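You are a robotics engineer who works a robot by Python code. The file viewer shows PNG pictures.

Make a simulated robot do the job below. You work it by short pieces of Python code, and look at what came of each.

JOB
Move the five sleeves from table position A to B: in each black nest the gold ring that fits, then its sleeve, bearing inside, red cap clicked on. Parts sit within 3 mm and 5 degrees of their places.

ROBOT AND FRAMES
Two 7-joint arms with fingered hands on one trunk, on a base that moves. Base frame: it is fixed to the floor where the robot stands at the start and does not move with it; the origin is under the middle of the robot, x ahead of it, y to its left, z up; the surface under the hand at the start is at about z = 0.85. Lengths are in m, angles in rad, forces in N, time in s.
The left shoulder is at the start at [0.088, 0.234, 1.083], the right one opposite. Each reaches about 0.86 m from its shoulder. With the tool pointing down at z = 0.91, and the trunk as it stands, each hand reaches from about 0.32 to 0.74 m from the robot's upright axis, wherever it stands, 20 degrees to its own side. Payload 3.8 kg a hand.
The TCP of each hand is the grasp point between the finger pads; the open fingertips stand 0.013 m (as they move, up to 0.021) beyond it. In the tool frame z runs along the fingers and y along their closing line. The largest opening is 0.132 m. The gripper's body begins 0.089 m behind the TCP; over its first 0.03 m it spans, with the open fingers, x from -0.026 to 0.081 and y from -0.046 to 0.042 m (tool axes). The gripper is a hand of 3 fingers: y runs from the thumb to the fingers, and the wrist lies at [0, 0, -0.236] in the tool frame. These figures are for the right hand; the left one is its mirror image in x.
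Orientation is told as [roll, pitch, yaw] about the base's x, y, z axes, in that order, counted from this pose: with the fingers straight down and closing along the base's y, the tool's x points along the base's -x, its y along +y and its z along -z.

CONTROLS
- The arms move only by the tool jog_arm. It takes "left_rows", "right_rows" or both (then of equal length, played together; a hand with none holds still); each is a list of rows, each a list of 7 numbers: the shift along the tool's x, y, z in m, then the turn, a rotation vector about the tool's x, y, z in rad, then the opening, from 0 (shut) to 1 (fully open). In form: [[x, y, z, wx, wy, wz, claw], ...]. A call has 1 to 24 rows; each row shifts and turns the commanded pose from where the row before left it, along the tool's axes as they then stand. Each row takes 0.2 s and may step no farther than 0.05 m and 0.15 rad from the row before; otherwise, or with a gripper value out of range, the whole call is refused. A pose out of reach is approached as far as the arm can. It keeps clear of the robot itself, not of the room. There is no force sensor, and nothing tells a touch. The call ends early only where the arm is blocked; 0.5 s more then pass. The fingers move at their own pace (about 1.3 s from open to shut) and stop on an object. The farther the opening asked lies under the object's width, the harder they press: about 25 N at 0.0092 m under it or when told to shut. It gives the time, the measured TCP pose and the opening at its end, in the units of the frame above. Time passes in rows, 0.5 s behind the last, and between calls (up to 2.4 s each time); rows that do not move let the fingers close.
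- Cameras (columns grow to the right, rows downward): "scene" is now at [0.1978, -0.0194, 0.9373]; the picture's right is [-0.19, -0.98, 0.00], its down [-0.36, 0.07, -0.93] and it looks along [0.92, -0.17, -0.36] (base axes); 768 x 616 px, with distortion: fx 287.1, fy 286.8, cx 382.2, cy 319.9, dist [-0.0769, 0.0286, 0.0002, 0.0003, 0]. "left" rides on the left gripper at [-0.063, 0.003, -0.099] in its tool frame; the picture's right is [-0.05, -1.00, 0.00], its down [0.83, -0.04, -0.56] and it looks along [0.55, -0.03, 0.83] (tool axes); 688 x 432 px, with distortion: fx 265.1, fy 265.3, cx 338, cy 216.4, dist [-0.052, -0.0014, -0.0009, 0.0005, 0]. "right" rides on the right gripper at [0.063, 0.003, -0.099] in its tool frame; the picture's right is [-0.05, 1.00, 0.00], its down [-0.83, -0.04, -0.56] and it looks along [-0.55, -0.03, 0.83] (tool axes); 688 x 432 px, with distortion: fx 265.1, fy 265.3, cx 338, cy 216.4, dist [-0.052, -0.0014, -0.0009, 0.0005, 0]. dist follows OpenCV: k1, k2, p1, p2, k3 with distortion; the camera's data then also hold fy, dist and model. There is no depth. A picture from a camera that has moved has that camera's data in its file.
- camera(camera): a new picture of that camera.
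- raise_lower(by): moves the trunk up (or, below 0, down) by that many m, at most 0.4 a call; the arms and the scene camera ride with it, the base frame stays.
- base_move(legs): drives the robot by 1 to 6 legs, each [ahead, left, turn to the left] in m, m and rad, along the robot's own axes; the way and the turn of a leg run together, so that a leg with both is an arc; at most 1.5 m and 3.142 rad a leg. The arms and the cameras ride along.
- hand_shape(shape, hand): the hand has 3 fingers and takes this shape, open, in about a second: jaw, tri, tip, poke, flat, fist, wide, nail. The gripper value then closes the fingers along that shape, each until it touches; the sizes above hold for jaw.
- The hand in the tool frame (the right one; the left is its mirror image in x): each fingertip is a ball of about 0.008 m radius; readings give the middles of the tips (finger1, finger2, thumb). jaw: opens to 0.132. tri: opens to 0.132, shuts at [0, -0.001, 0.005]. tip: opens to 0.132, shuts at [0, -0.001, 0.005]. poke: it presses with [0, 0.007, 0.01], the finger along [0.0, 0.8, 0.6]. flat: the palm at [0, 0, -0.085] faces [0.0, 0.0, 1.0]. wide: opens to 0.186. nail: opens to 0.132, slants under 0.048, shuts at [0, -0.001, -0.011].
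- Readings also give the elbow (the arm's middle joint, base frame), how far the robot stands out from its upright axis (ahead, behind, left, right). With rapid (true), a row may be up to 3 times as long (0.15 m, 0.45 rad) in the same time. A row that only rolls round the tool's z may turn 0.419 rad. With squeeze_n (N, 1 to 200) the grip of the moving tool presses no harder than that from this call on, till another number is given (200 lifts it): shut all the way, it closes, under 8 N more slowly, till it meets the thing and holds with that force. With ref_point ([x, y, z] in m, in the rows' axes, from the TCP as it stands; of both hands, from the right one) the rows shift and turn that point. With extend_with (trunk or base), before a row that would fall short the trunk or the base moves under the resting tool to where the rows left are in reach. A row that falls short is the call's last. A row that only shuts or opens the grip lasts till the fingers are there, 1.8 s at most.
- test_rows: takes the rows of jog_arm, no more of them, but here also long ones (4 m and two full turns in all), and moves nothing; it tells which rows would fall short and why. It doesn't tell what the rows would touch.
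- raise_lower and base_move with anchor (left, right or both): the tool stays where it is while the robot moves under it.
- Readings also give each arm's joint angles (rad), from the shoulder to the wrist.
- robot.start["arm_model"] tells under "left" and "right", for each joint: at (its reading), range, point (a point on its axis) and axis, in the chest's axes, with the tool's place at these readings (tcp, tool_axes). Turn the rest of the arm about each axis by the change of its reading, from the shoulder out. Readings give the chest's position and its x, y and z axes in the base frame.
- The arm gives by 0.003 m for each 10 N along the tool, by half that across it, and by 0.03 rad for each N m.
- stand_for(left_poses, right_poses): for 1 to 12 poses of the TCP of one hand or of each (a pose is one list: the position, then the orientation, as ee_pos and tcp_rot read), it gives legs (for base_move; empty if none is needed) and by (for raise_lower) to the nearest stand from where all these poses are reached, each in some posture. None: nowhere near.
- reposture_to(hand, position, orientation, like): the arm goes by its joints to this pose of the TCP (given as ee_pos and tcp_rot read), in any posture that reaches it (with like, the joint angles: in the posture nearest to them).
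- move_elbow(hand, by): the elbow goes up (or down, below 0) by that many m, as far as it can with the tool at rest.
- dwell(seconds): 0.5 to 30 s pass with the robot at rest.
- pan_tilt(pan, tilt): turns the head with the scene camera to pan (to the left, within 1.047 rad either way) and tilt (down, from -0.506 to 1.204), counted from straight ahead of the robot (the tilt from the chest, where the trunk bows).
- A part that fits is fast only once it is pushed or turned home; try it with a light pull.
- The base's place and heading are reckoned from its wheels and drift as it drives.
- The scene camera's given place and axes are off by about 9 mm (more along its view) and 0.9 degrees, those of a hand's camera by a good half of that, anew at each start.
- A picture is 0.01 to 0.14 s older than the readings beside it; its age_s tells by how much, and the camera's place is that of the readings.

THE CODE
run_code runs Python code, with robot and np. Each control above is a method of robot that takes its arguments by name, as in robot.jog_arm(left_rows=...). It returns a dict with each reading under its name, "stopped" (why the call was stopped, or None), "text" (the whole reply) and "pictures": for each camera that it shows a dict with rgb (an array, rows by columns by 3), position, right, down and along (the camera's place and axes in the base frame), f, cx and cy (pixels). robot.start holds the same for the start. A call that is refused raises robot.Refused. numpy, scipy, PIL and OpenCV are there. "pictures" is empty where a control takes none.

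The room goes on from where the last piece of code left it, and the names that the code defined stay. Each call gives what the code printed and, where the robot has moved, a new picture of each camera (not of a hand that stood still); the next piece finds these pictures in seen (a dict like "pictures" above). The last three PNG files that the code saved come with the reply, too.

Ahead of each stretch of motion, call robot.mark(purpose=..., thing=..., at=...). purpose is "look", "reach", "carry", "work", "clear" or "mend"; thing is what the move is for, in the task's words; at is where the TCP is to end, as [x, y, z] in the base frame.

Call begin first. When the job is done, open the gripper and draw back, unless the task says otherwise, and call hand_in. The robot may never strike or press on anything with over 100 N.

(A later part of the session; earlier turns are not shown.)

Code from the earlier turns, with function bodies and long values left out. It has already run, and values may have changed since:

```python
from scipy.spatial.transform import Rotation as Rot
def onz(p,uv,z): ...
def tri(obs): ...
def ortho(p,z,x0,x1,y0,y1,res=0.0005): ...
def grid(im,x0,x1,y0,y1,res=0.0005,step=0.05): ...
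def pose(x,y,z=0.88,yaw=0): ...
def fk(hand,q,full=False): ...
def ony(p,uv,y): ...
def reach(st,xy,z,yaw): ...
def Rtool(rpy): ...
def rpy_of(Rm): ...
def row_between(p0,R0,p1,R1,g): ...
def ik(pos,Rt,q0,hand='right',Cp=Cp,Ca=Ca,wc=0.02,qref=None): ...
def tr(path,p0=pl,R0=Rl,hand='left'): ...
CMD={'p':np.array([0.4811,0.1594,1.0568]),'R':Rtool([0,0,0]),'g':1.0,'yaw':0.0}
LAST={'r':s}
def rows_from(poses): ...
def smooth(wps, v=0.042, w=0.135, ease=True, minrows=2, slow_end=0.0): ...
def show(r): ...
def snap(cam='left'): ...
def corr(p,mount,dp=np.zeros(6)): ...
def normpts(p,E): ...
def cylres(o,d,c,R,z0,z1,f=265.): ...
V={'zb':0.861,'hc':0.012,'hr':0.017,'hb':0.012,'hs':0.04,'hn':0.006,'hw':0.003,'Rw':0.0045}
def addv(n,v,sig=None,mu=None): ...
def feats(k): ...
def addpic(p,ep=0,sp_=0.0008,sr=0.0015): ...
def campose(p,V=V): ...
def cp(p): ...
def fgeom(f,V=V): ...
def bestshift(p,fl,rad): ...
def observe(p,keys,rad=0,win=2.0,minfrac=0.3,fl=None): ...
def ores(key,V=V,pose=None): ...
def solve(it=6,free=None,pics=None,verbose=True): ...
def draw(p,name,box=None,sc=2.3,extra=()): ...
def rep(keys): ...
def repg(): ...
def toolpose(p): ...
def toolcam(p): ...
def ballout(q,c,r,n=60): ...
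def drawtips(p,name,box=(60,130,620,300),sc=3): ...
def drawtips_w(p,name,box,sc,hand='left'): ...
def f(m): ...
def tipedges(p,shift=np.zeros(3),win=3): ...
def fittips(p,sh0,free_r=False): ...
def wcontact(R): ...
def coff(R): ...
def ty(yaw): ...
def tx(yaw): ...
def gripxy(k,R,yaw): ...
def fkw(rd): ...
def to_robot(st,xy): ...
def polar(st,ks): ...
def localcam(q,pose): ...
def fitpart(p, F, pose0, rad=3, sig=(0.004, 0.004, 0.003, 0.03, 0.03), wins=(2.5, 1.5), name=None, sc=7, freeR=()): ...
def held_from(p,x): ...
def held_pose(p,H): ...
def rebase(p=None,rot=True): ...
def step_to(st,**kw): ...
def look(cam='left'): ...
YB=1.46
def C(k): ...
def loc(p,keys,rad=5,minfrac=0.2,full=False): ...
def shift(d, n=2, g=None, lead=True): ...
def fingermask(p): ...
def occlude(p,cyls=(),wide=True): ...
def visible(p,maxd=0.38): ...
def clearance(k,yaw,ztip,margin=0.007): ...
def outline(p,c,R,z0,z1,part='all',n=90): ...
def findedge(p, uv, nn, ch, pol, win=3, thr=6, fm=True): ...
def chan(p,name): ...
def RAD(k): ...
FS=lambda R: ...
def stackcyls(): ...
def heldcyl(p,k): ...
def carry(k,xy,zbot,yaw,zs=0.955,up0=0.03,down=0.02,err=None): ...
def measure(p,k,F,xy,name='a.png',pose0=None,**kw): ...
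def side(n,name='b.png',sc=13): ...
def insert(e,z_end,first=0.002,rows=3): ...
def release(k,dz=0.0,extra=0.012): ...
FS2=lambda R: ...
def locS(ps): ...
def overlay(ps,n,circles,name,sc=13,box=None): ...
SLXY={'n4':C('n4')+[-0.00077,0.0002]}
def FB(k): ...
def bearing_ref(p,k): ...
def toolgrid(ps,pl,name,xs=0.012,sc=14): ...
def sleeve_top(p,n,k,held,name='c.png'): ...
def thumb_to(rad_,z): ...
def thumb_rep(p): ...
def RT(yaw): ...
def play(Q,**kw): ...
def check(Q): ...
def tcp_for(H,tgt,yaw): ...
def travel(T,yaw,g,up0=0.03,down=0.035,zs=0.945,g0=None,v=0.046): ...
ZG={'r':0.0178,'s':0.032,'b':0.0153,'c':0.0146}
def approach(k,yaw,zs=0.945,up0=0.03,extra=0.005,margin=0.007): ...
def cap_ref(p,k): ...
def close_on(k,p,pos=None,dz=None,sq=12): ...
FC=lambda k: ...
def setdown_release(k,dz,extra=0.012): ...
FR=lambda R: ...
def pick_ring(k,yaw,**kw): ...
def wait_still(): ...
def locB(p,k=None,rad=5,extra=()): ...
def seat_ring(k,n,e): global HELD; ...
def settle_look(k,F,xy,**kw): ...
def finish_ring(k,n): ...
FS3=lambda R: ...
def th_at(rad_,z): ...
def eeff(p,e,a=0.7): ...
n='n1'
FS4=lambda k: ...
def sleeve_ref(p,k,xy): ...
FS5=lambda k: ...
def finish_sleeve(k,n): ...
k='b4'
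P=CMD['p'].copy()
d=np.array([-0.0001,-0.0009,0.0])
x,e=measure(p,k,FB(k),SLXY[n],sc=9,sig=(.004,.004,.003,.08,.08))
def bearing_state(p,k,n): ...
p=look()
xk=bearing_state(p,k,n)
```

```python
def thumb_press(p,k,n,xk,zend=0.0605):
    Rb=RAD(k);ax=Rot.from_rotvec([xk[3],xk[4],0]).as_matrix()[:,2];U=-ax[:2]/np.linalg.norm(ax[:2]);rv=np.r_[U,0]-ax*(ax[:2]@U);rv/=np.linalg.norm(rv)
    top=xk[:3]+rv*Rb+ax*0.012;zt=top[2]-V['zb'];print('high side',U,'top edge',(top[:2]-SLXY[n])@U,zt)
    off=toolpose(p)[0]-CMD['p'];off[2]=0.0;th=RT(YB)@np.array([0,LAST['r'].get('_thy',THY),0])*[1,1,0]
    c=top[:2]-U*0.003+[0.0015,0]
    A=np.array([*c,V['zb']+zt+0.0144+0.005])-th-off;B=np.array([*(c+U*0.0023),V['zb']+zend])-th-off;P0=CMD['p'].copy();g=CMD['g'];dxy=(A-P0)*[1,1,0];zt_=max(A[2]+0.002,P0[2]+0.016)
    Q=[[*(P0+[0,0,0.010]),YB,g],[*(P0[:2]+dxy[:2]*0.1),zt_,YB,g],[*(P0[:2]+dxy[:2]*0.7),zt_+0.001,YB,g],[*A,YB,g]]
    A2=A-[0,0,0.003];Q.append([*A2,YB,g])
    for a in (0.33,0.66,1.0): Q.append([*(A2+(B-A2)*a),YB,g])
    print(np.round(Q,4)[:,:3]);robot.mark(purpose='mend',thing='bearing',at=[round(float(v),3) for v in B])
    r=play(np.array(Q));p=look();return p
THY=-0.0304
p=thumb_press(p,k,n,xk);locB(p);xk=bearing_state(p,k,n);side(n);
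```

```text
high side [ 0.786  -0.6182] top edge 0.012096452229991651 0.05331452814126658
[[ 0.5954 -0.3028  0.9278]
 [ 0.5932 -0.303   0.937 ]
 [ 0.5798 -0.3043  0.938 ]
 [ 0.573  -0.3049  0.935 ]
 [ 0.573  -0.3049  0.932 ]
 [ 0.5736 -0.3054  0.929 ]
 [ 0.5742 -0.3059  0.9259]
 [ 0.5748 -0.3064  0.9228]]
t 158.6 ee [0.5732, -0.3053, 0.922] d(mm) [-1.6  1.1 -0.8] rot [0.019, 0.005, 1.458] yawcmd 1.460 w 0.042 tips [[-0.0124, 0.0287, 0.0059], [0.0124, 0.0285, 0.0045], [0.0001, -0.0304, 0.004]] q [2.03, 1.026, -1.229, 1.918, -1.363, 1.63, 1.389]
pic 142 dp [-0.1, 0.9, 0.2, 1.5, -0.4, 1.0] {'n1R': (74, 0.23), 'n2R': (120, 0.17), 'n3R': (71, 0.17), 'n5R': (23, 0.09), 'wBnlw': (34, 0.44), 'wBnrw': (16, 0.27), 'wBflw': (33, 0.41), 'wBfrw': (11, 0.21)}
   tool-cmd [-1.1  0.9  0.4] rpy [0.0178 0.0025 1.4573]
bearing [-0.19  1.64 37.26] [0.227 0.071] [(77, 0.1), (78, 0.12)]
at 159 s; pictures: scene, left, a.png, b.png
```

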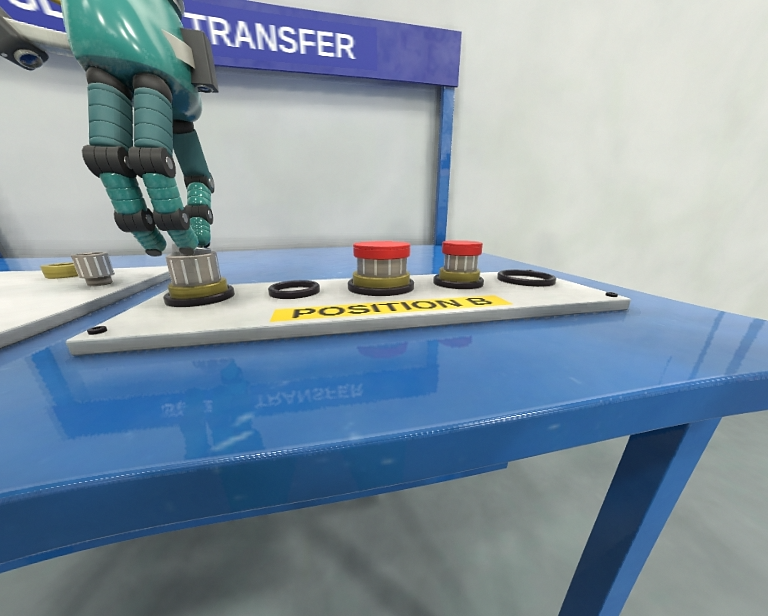

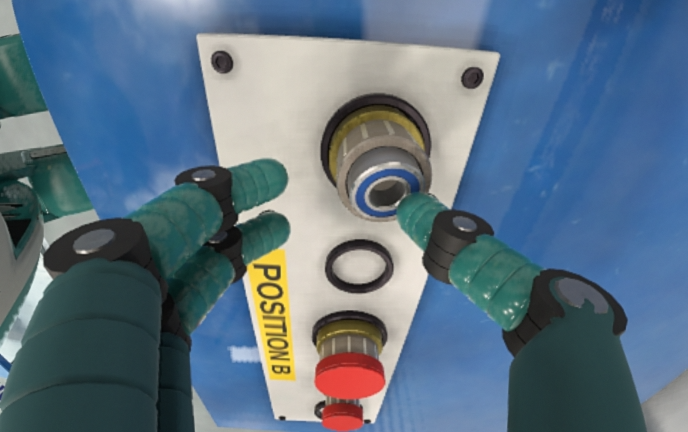

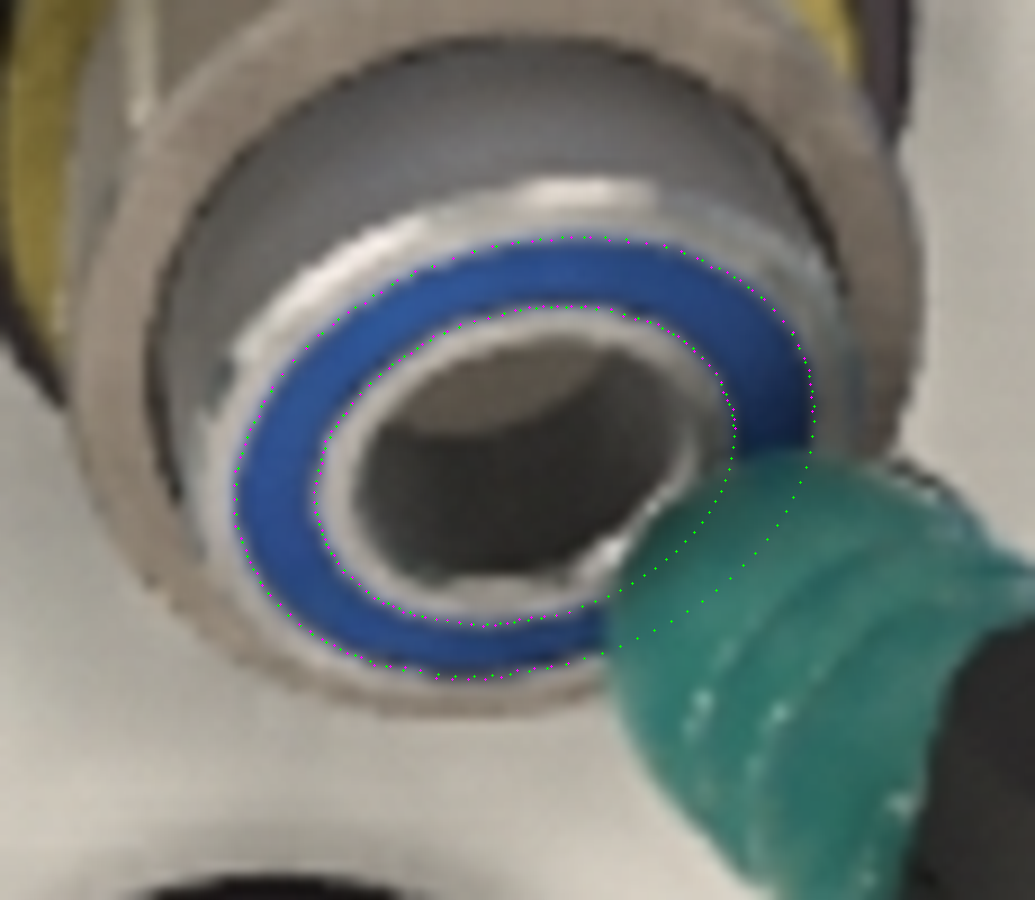

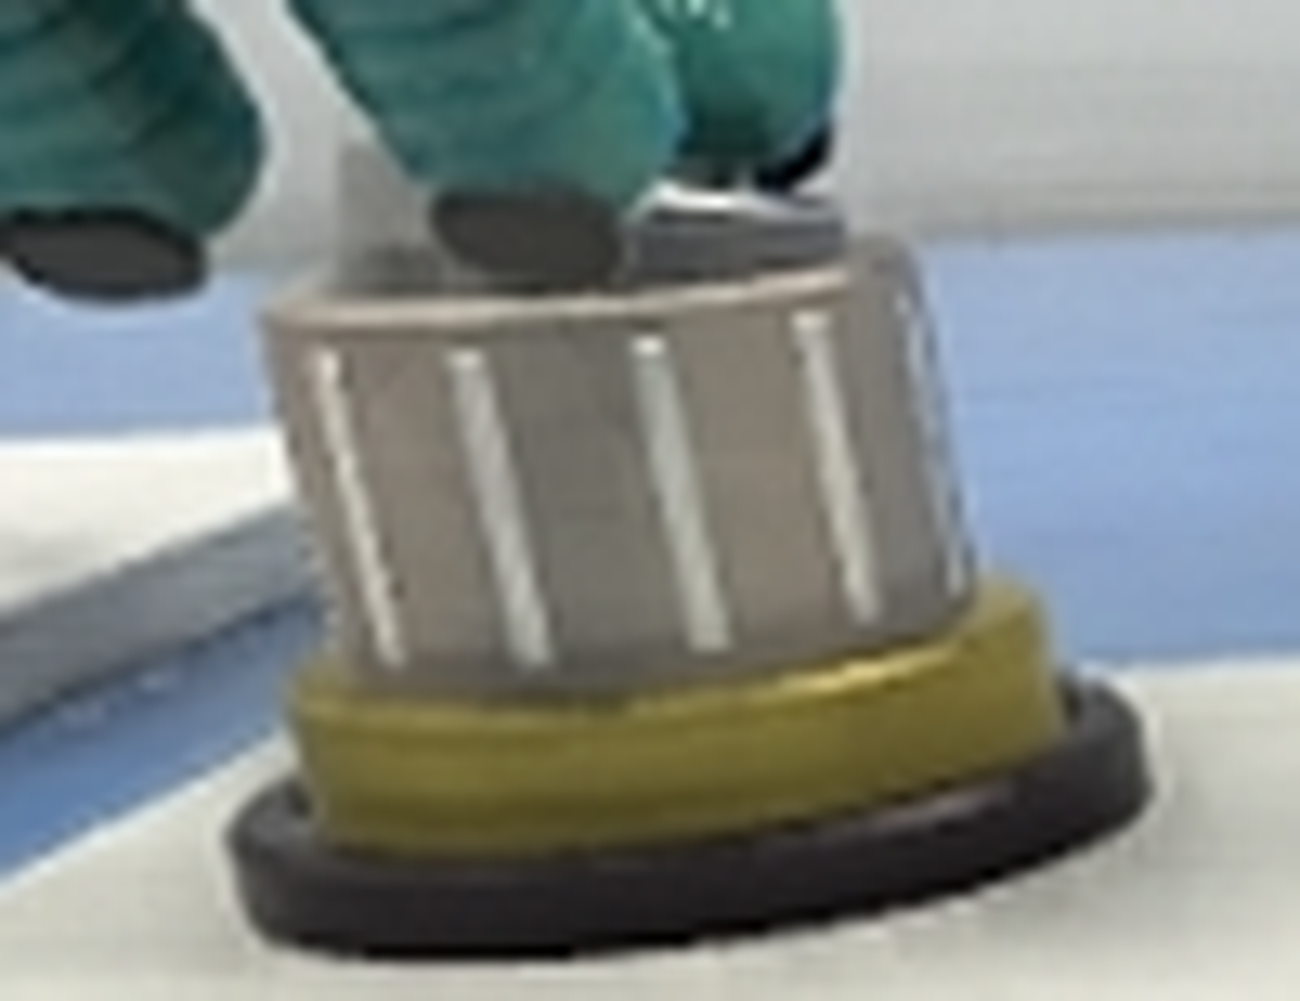

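```python
def thumb_press2(p,k,n,xk,zend=0.059,inset=0.004,out=0.0):
    Rb=RAD(k);ax=Rot.from_rotvec([xk[3],xk[4],0]).as_matrix()[:,2];U=-ax[:2]/np.linalg.norm(ax[:2]);rv=np.r_[U,0]-ax*(ax[:2]@U);rv/=np.linalg.norm(rv)
    top=xk[:3]+rv*Rb+ax*0.012;zt=top[2]-V['zb'];print('high side',U,'top edge',(top[:2]-SLXY[n])@U,zt)
    off=toolpose(p)[0]-CMD['p'];off[2]=0.0;th=RT(YB)@np.array([0,THY,0])*[1,1,0]
    c=top[:2]-U*inset
    A=np.array([*c,V['zb']+zt+0.0144+0.004])-th-off;B=np.array([*(c+U*out),V['zb']+zend])-th-off;P0=CMD['p'].copy();g=CMD['g'];dxy=(A-P0)*[1,1,0]
    Q=[[*(P0+[0,0,0.007]),YB,g],[*(P0[:2]+dxy[:2]*0.3),A[2]+0.001,YB,g],[*(A+[0,0,0.001]),YB,g]]
    A2=A-[0,0,0.002];Q.append([*A2,YB,g])
    for a in (0.25,0.5,0.75,1.0): Q.append([*(A2+(B-A2)*a),YB,g])
    print(np.round(Q,4)[:,:3]);robot.mark(purpose='mend',thing='bearing',at=[round(float(v),3) for v in B])
    r=play(np.array(Q));p=look();return p
p=thumb_press2(p,k,n,xk);locB(p);xk=bearing_state(p,k,n);side(n);
```

```text
high side [-0.2988  0.9543] top edge 0.013370994622250899 0.05245725282977143
[[ 0.5748 -0.3064  0.9298]
 [ 0.5706 -0.3016  0.9342]
 [ 0.5607 -0.2905  0.9342]
 [ 0.5607 -0.2905  0.9312]
 [ 0.5607 -0.2905  0.9287]
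 [ 0.5607 -0.2905  0.9262]
 [ 0.5607 -0.2905  0.9238]
 [ 0.5607 -0.2905  0.9213]]
t 160.8 ee [0.5599, -0.2897, 0.9202] d(mm) [-0.8  0.8 -1.1] rot [0.017, 0.004, 1.457] yawcmd 1.460 w 0.0425 tips [[-0.0124, 0.0287, 0.0059], [0.0124, 0.0285, 0.0045], [0.0001, -0.0304, 0.004]] q [2.011, 1.08, -1.215, 2.002, -1.358, 1.623, 1.415]
pic 144 dp [-0.1, -0.3, 0.5, 0.2, -0.3, -0.6] {'n1R': (75, 0.16), 'n2R': (120, 0.17), 'n3R': (73, 0.17), 'n5R': (26, 0.11), 'wBnlw': (35, 0.31), 'wBflw': (32, 0.32)}
   tool-cmd [-1.   0.7 -0.7] rpy [0.0169 0.002  1.4571]
bearing [  5.13 -23.62   5.19] [ 0.169 -0.646] [(48, 0.2), (41, 0.27)]
at 161 s; pictures: scene, left, a.png, b.png
```

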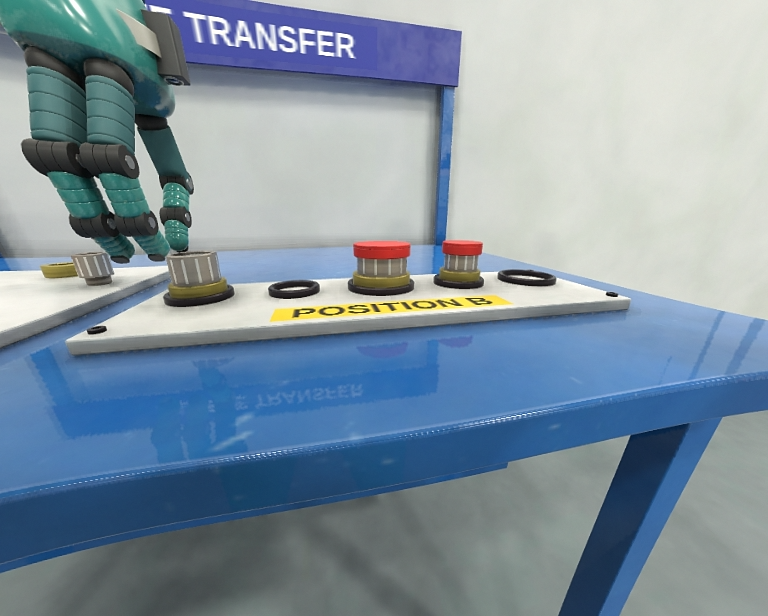

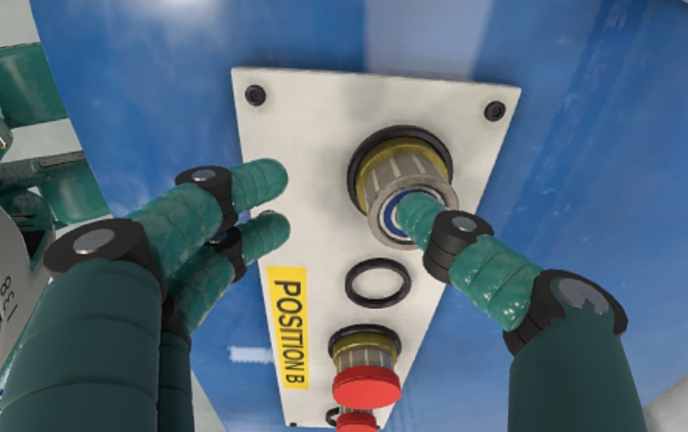

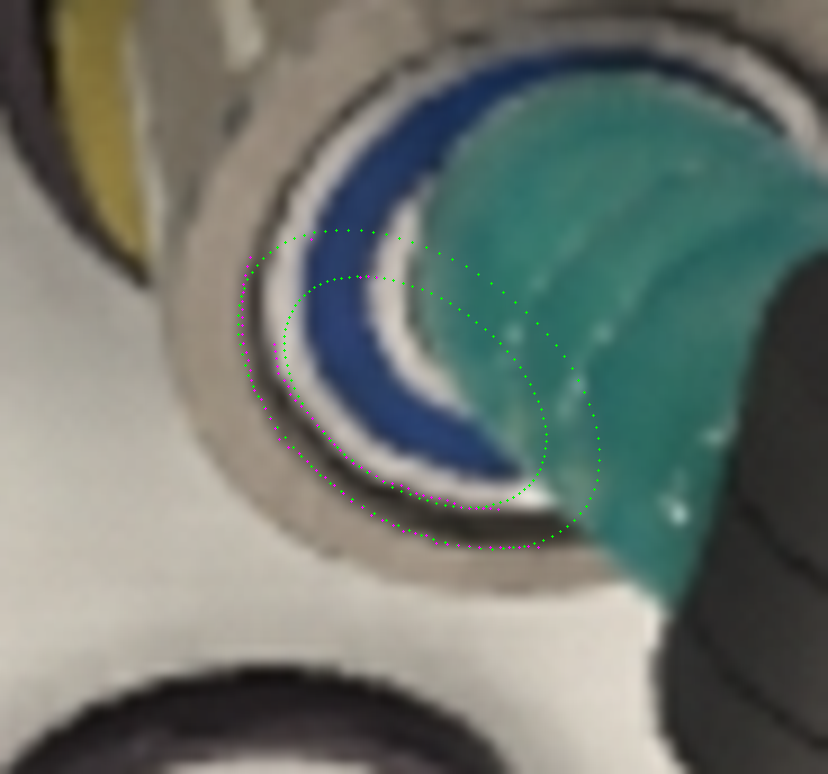

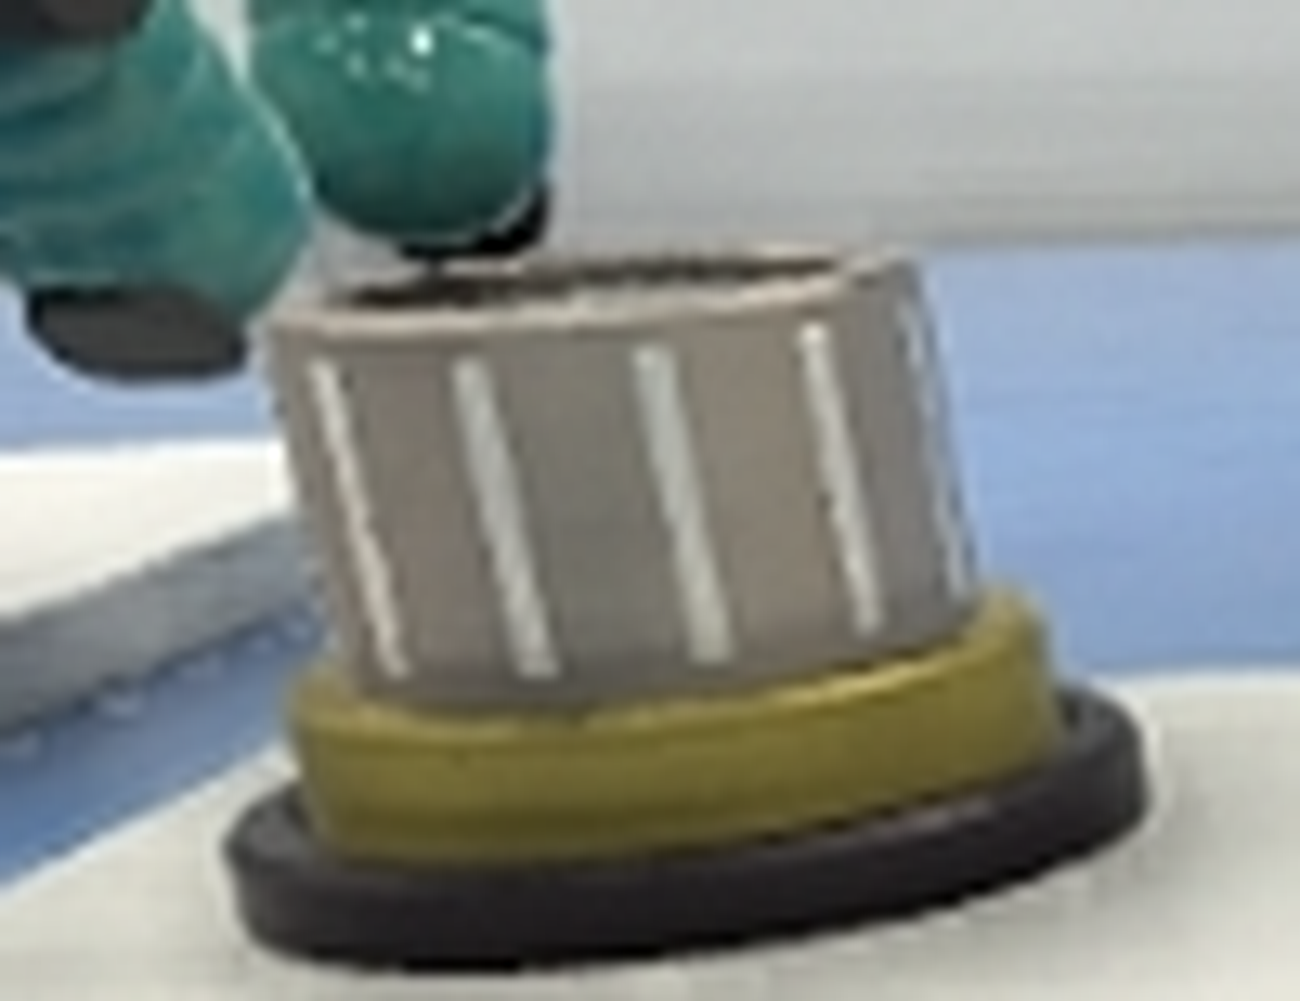

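```python
x,e=measure(p,k,FB(k),SLXY[n],pose0=[*(SLXY[n]+[0,0.0006]),V['zb']+0.028,0,0],sc=9,sig=(.002,.002,.003,.08,.08),rad=2)
xs,info=fitpart(p,FS5('s2'),[*(SLXY[n]+[0,0.0005]),V['zb']+0.0062,0,0],sig=(.004,.004,.00001,.0001,.0001),rad=1,wins=(3,2,1.5),name='b.png');print(((xs[:3]-[*SLXY[n],V['zb']])*1e3).round(2),info)
print([(y,clearance('c4',y,ZG['c']-0.0044)) for y in (1.1,1.3,1.46,1.6,1.8,2.0)])
```

```text
[(41, 0.11), (18, 0.08)] part-target [-0.29 -0.37 27.26] tilt [2. 3.] in tool [  8.8 -34.   30.5] [ 3. 14.]
[-0.41  0.58  6.2 ] [(38, 0.23), (47, 0.24), (26, 0.37)]
[(1.1, (0.067, 's4')), (1.3, (0.0688, 's4')), (1.46, (0.073, 's4')), (1.6, (0.0784, 's4')), (1.8, (0.0881, 's4')), (2.0, (0.087, 's3'))]
at 161 s; pictures: a.png, b.png
```

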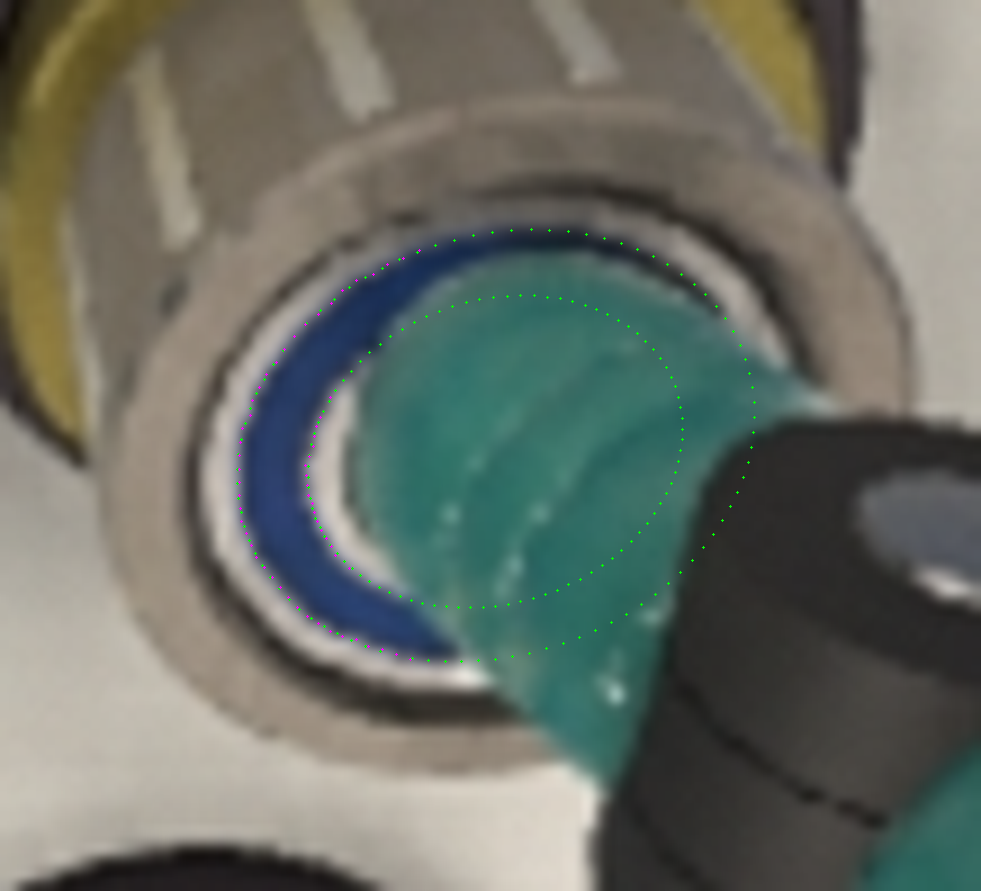

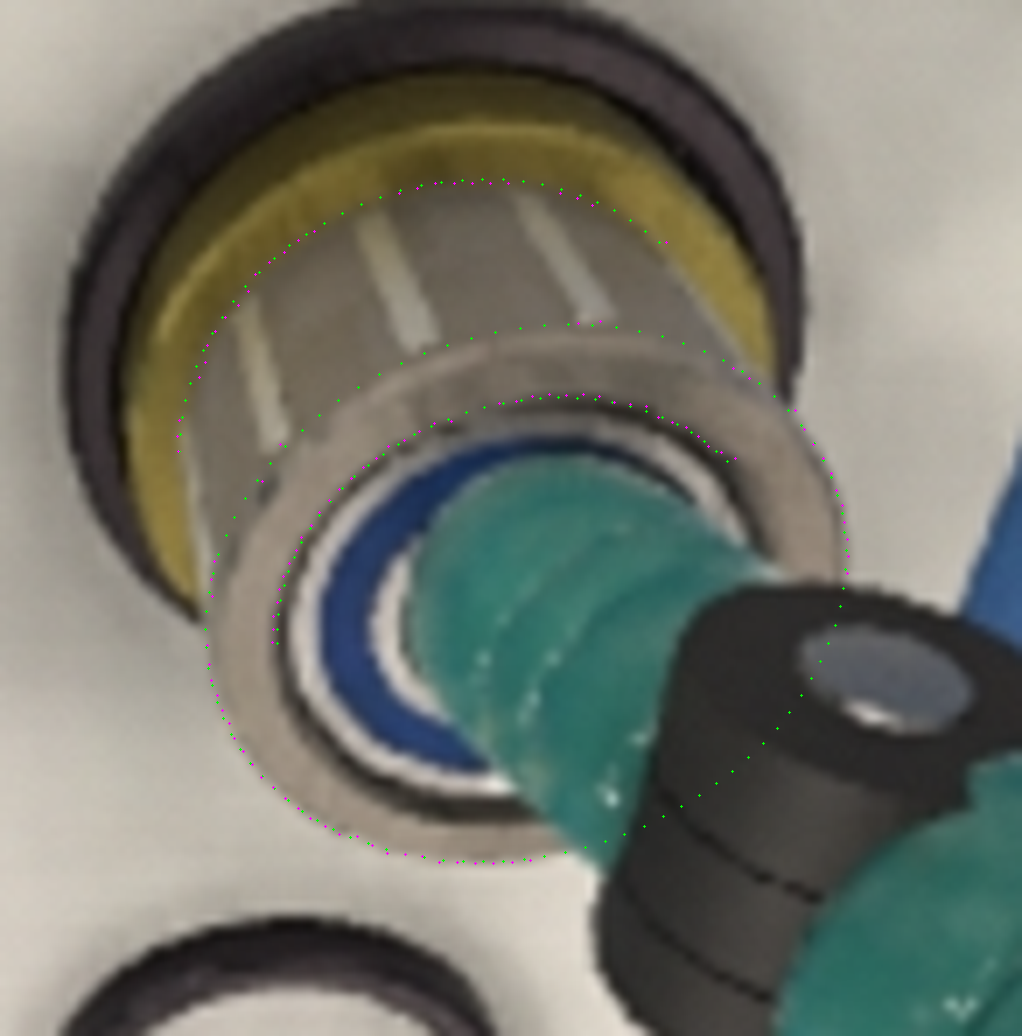

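```python
SLXY[n]=xs[:2].copy()
k='c4'
p=approach(k,1.46,up0=0.008,extra=0.0003,zs=0.93)
x=cap_ref(p,k);xb=x.copy();x_,info=fitpart(p,FC(k),x[:5],name='a.png',sc=6)
```

```text
clearance (0.073, 's4')
10 rows None
t 163.0 ee [0.5641, -0.0955, 0.8781] d(mm) [-1.6  0.6  0.1] rot [0.021, 0.005, 1.458] yawcmd 1.460 w 0.0594 tips [[-0.0113, 0.0379, 0.0053], [0.0121, 0.038, 0.0054], [-0.0007, -0.0393, 0.0043]] q [1.719, 1.658, -1.18, 2.164, -1.386, 1.478, 0.955]
pic 146 dp [-0.1, -1.2, -0.9, -2.0, 0.6, 3.0] {'c4R': (129, 0.21), 'wBnlw': (21, 0.1), 'wBflw': (20, 0.13), 'n1R': (86, 0.12)}
   tool-cmd [-2.5 -0.3  0.1] rpy [0.0189 0.0054 1.4571]
part in tool [-1.6 -1.1 15.8] tool above board 15.8
cap [564.26 -94.98 862.31   0.09   0.01  23.23  22.82] [(107, 0.19), (28, 0.38)]
at 163 s; pictures: scene, left, a.png
```

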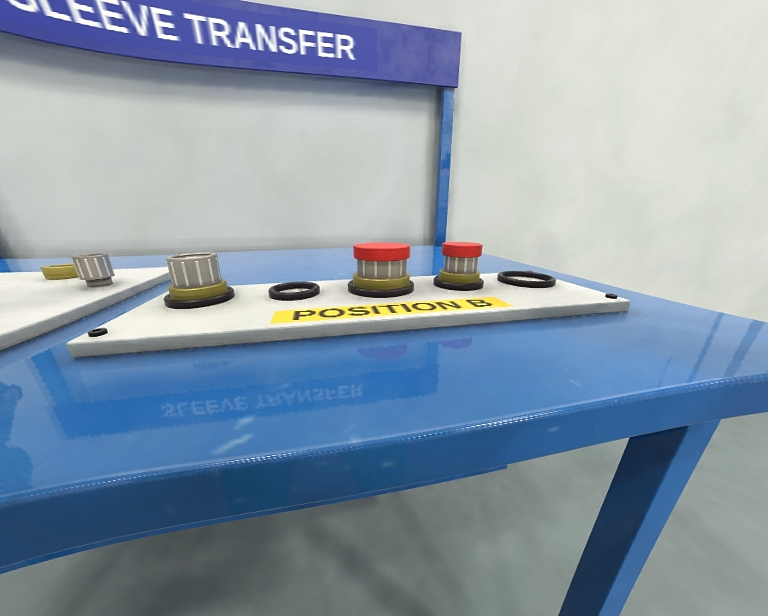

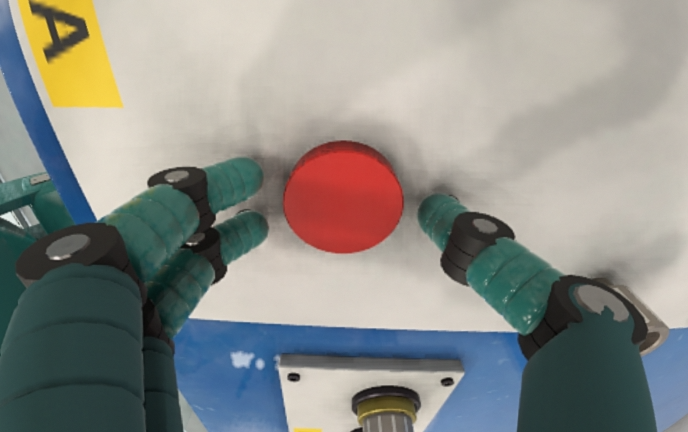

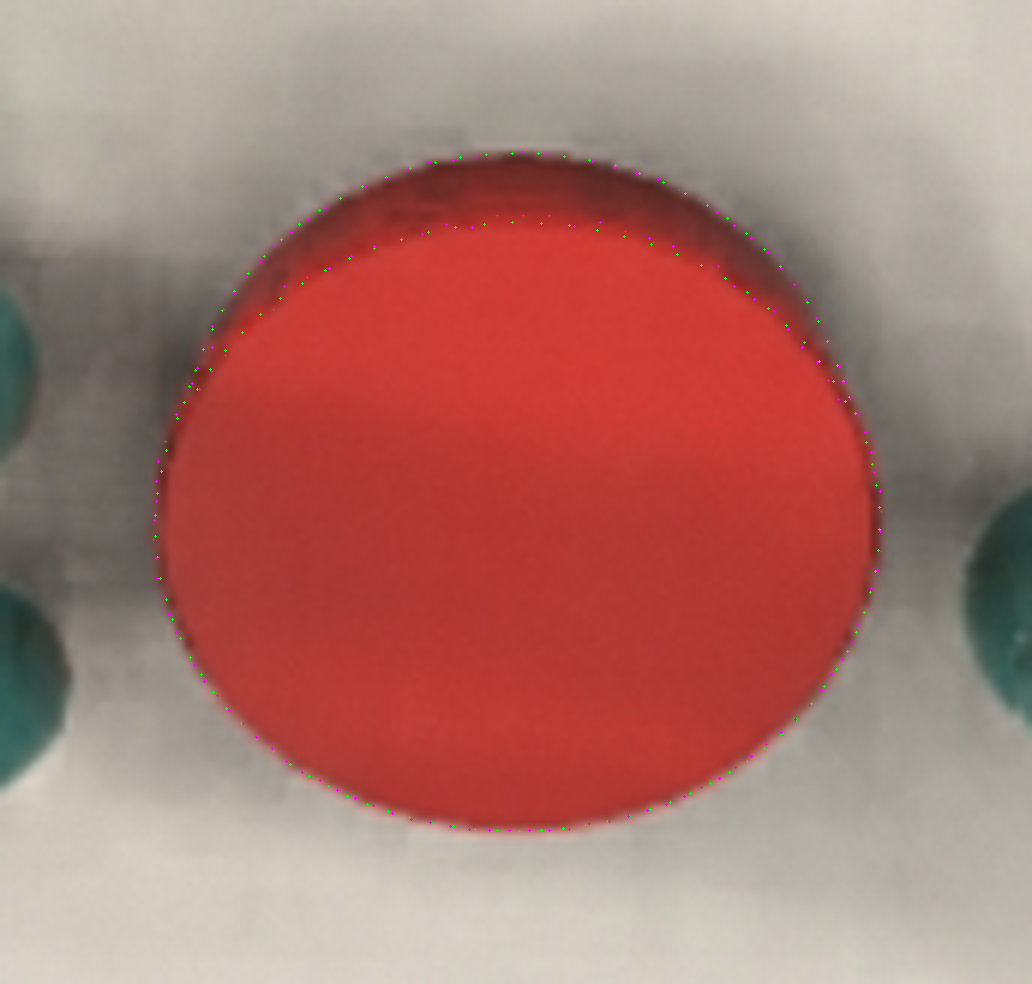

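```python
t0=toolpose(p)[0];pos=xb[:2]-0.3*(xb[:2]-t0[:2])
p=close_on(k,p,pos=pos,dz=-0.0018,sq=12)
x,e=measure(p,k,FC(k),xb[:2],pose0=[*xb[:3],0,0],sc=6);HELD=held_from(p,x)
if HELD[0][2]<0.0152 and np.abs(x[3:5]).max()<0.04:
    ERRB=np.array([-0.0019,0.0006,0.0003])
    p=carry(k,SLXY[n],0.0475,YB,zs=0.94,up0=0.03,down=0.014)
    x,e=measure(p,k,FC(k),SLXY[n],sc=6);side(n);
```

```text
correction [ 1.4  0.9 -1.8]
t 164.7 ee [0.5658, -0.0954, 0.8762] d(mm) [-1.3 -0.2 -0. ] rot [0.018, 0.006, 1.457] yawcmd 1.460 w 0.0393 tips [[-0.012, 0.0273, 0.0045], [0.0113, 0.0277, 0.0051], [-0.0008, -0.0287, 0.0037]] q [1.716, 1.655, -1.182, 2.157, -1.393, 1.475, 0.953]
expected width 0.0402
pic 147 dp [0.1, 0.0, -0.0, -0.2, 0.3, 0.2] {'wBnlw': (21, 0.08), 'wBflw': (20, 0.1), 'n1R': (89, 0.15)}
   tool-cmd [-1.7 -1.   0.5] rpy [0.0163 0.0039 1.4575]
tool above board 14.4
[(72, 0.19), (27, 0.43)] part-target [ 1.32 -0.39  0.1 ] tilt [-11. -19.] in tool [-0.9 -0.3 14.3] [-5. 37.]
12 rows None
t 167.3 ee [0.5905, -0.303, 0.9224] d(mm) [-3.1 -0.  -1.5] rot [0.019, 0.006, 1.458] yawcmd 1.460 w 0.0393 tips [[-0.012, 0.0273, 0.0045], [0.0113, 0.0277, 0.0051], [-0.0008, -0.0287, 0.0037]] q [2.026, 1.023, -1.227, 1.857, -1.372, 1.642, 1.333]
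pic 148 dp [-0.9, -0.2, 0.8, 1.0, 0.6, 1.1] {'n1R': (65, 0.24), 'n2R': (82, 0.19), 'n3R': (71, 0.17), 'n5R': (31, 0.16), 'wBnlw': (32, 0.39), 'wBnrw': (16, 0.42), 'wBflw': (34, 0.43), 'wBfrw': (16, 0.26)}
   tool-cmd [-2.6 -0.  -0.8] rpy [0.0191 0.0023 1.4579]
[(68, 0.21), (30, 0.23)] part-target [-0.69 -0.93 46.16] tilt [-23. -27.] in tool [-0.7 -0.4 14.6] [-18.  49.]
at 167 s; pictures: scene, left, a.png, b.png
```

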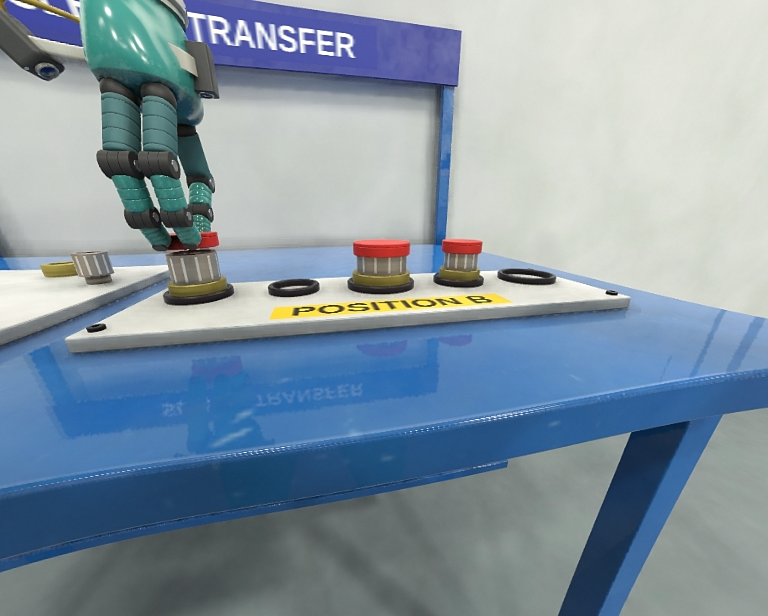

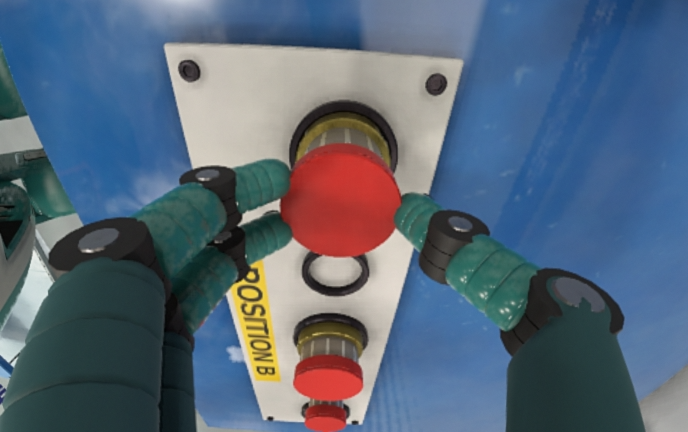

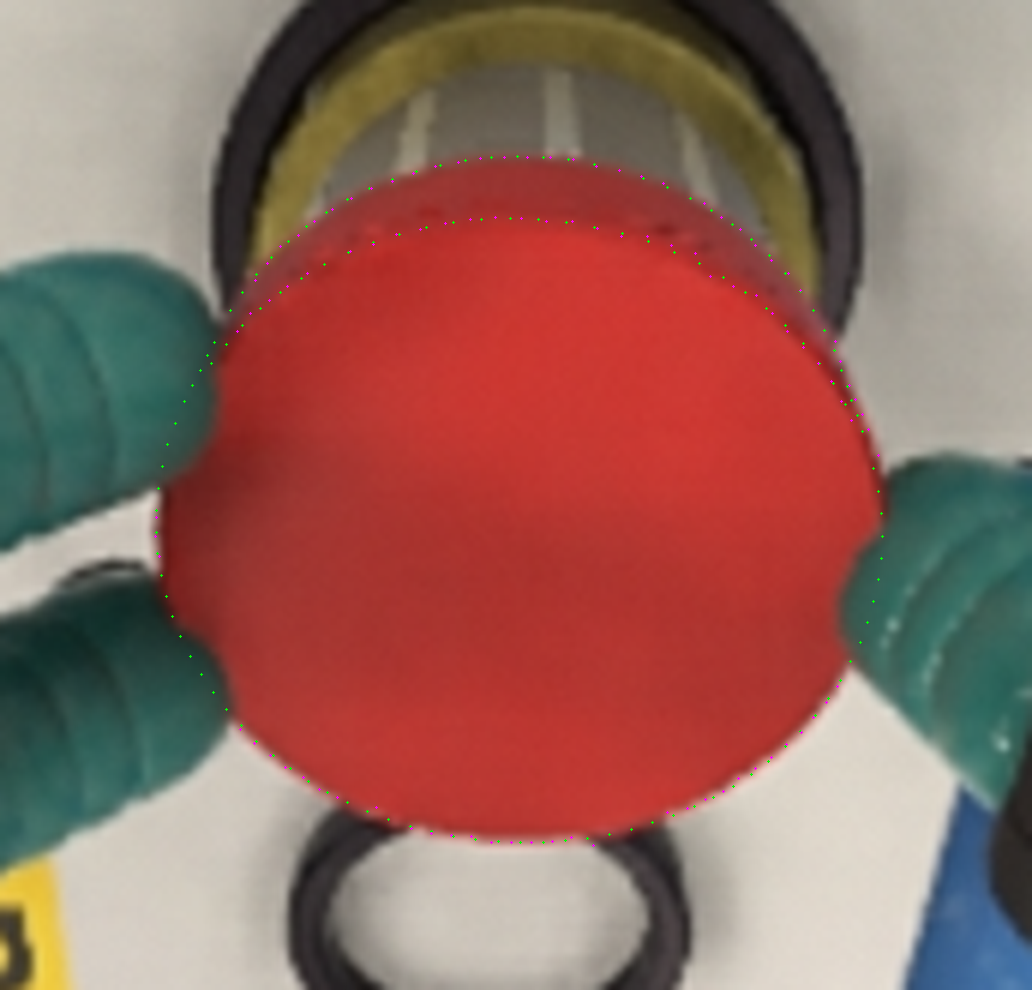

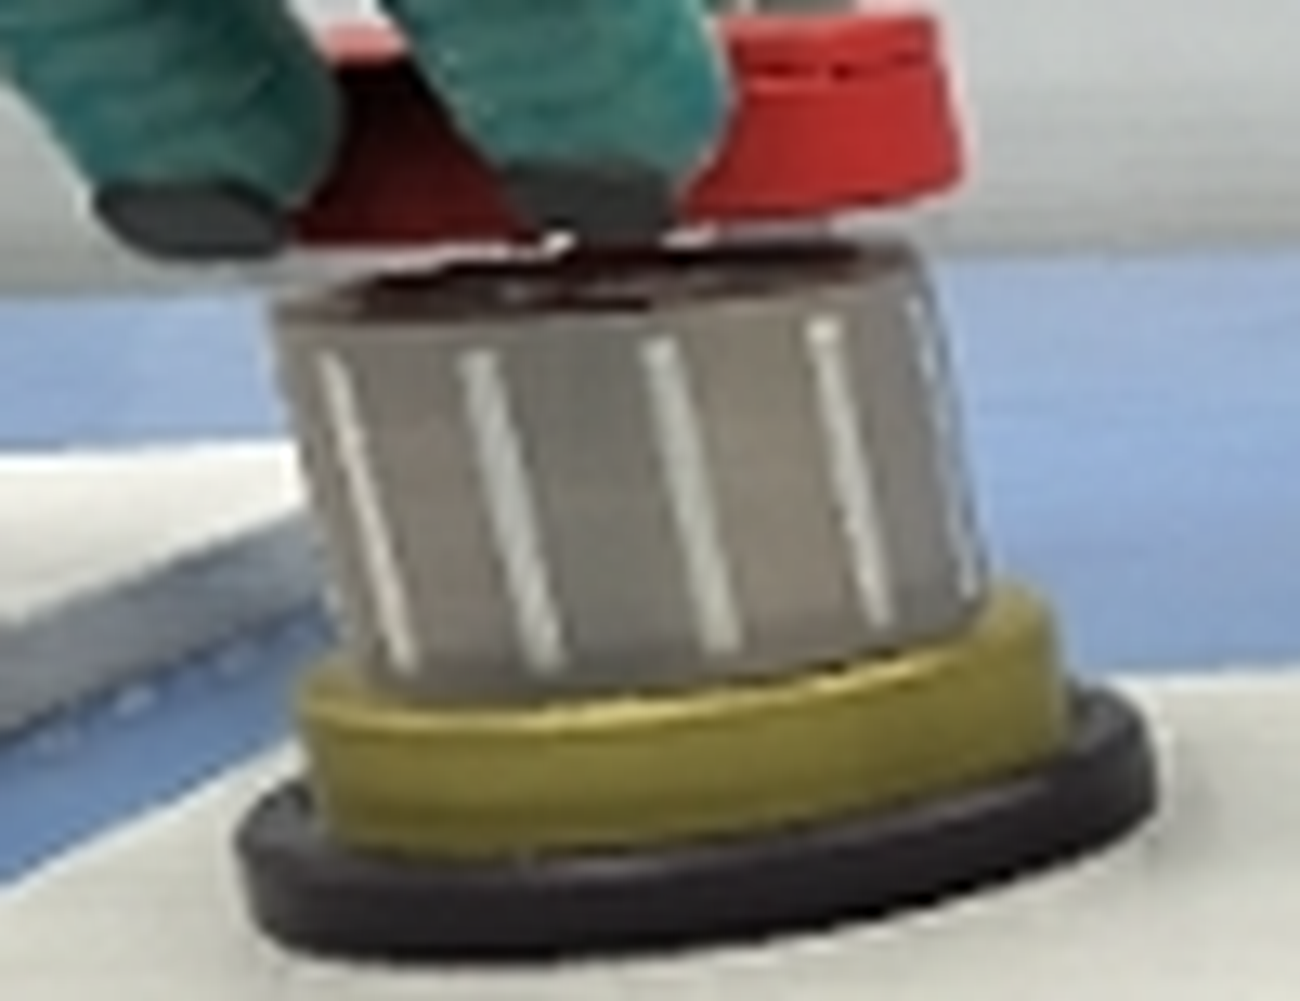

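```python
HELD=held_from(p,x);MEAN=np.array([-0.0018,0.0005,0])
ee=eeff(p,e,0.6);print(ee*1e3)
r=insert(ee,0.0432,first=0.0015,rows=1)
p=look();locB(p,k);x,e=measure(p,k,FC(k),SLXY[n],sc=6);side(n);
```

```text
[-0.1854 -0.5983 46.1634]
t 168.0 ee [0.5915, -0.3011, 0.92] d(mm) [-2.3  1.3 -0.9] rot [0.019, 0.006, 1.458] yawcmd 1.460 w 0.0393 tips [[-0.012, 0.0273, 0.0045], [0.0113, 0.0277, 0.0051], [-0.0008, -0.0287, 0.0037]] q [2.021, 1.026, -1.229, 1.861, -1.375, 1.639, 1.33]
pic 150 dp [-0.9, -0.1, 1.0, 0.4, -0.2, 0.6] {'n1R': (62, 0.26), 'n2R': (87, 0.2), 'n3R': (72, 0.17), 'n5R': (30, 0.15), 'wBnlw': (32, 0.47), 'wBnrw': (16, 0.28), 'wBflw': (35, 0.38)}
   tool-cmd [-2.3  0.9 -0.3] rpy [0.0186 0.0034 1.4578]
[(60, 0.22), (28, 0.21)] part-target [-0.16  0.6  43.69] tilt [-25. -27.] in tool [-0.6 -0.4 14.6] [-18.  49.]
at 168 s; pictures: scene, a.png, b.png
```

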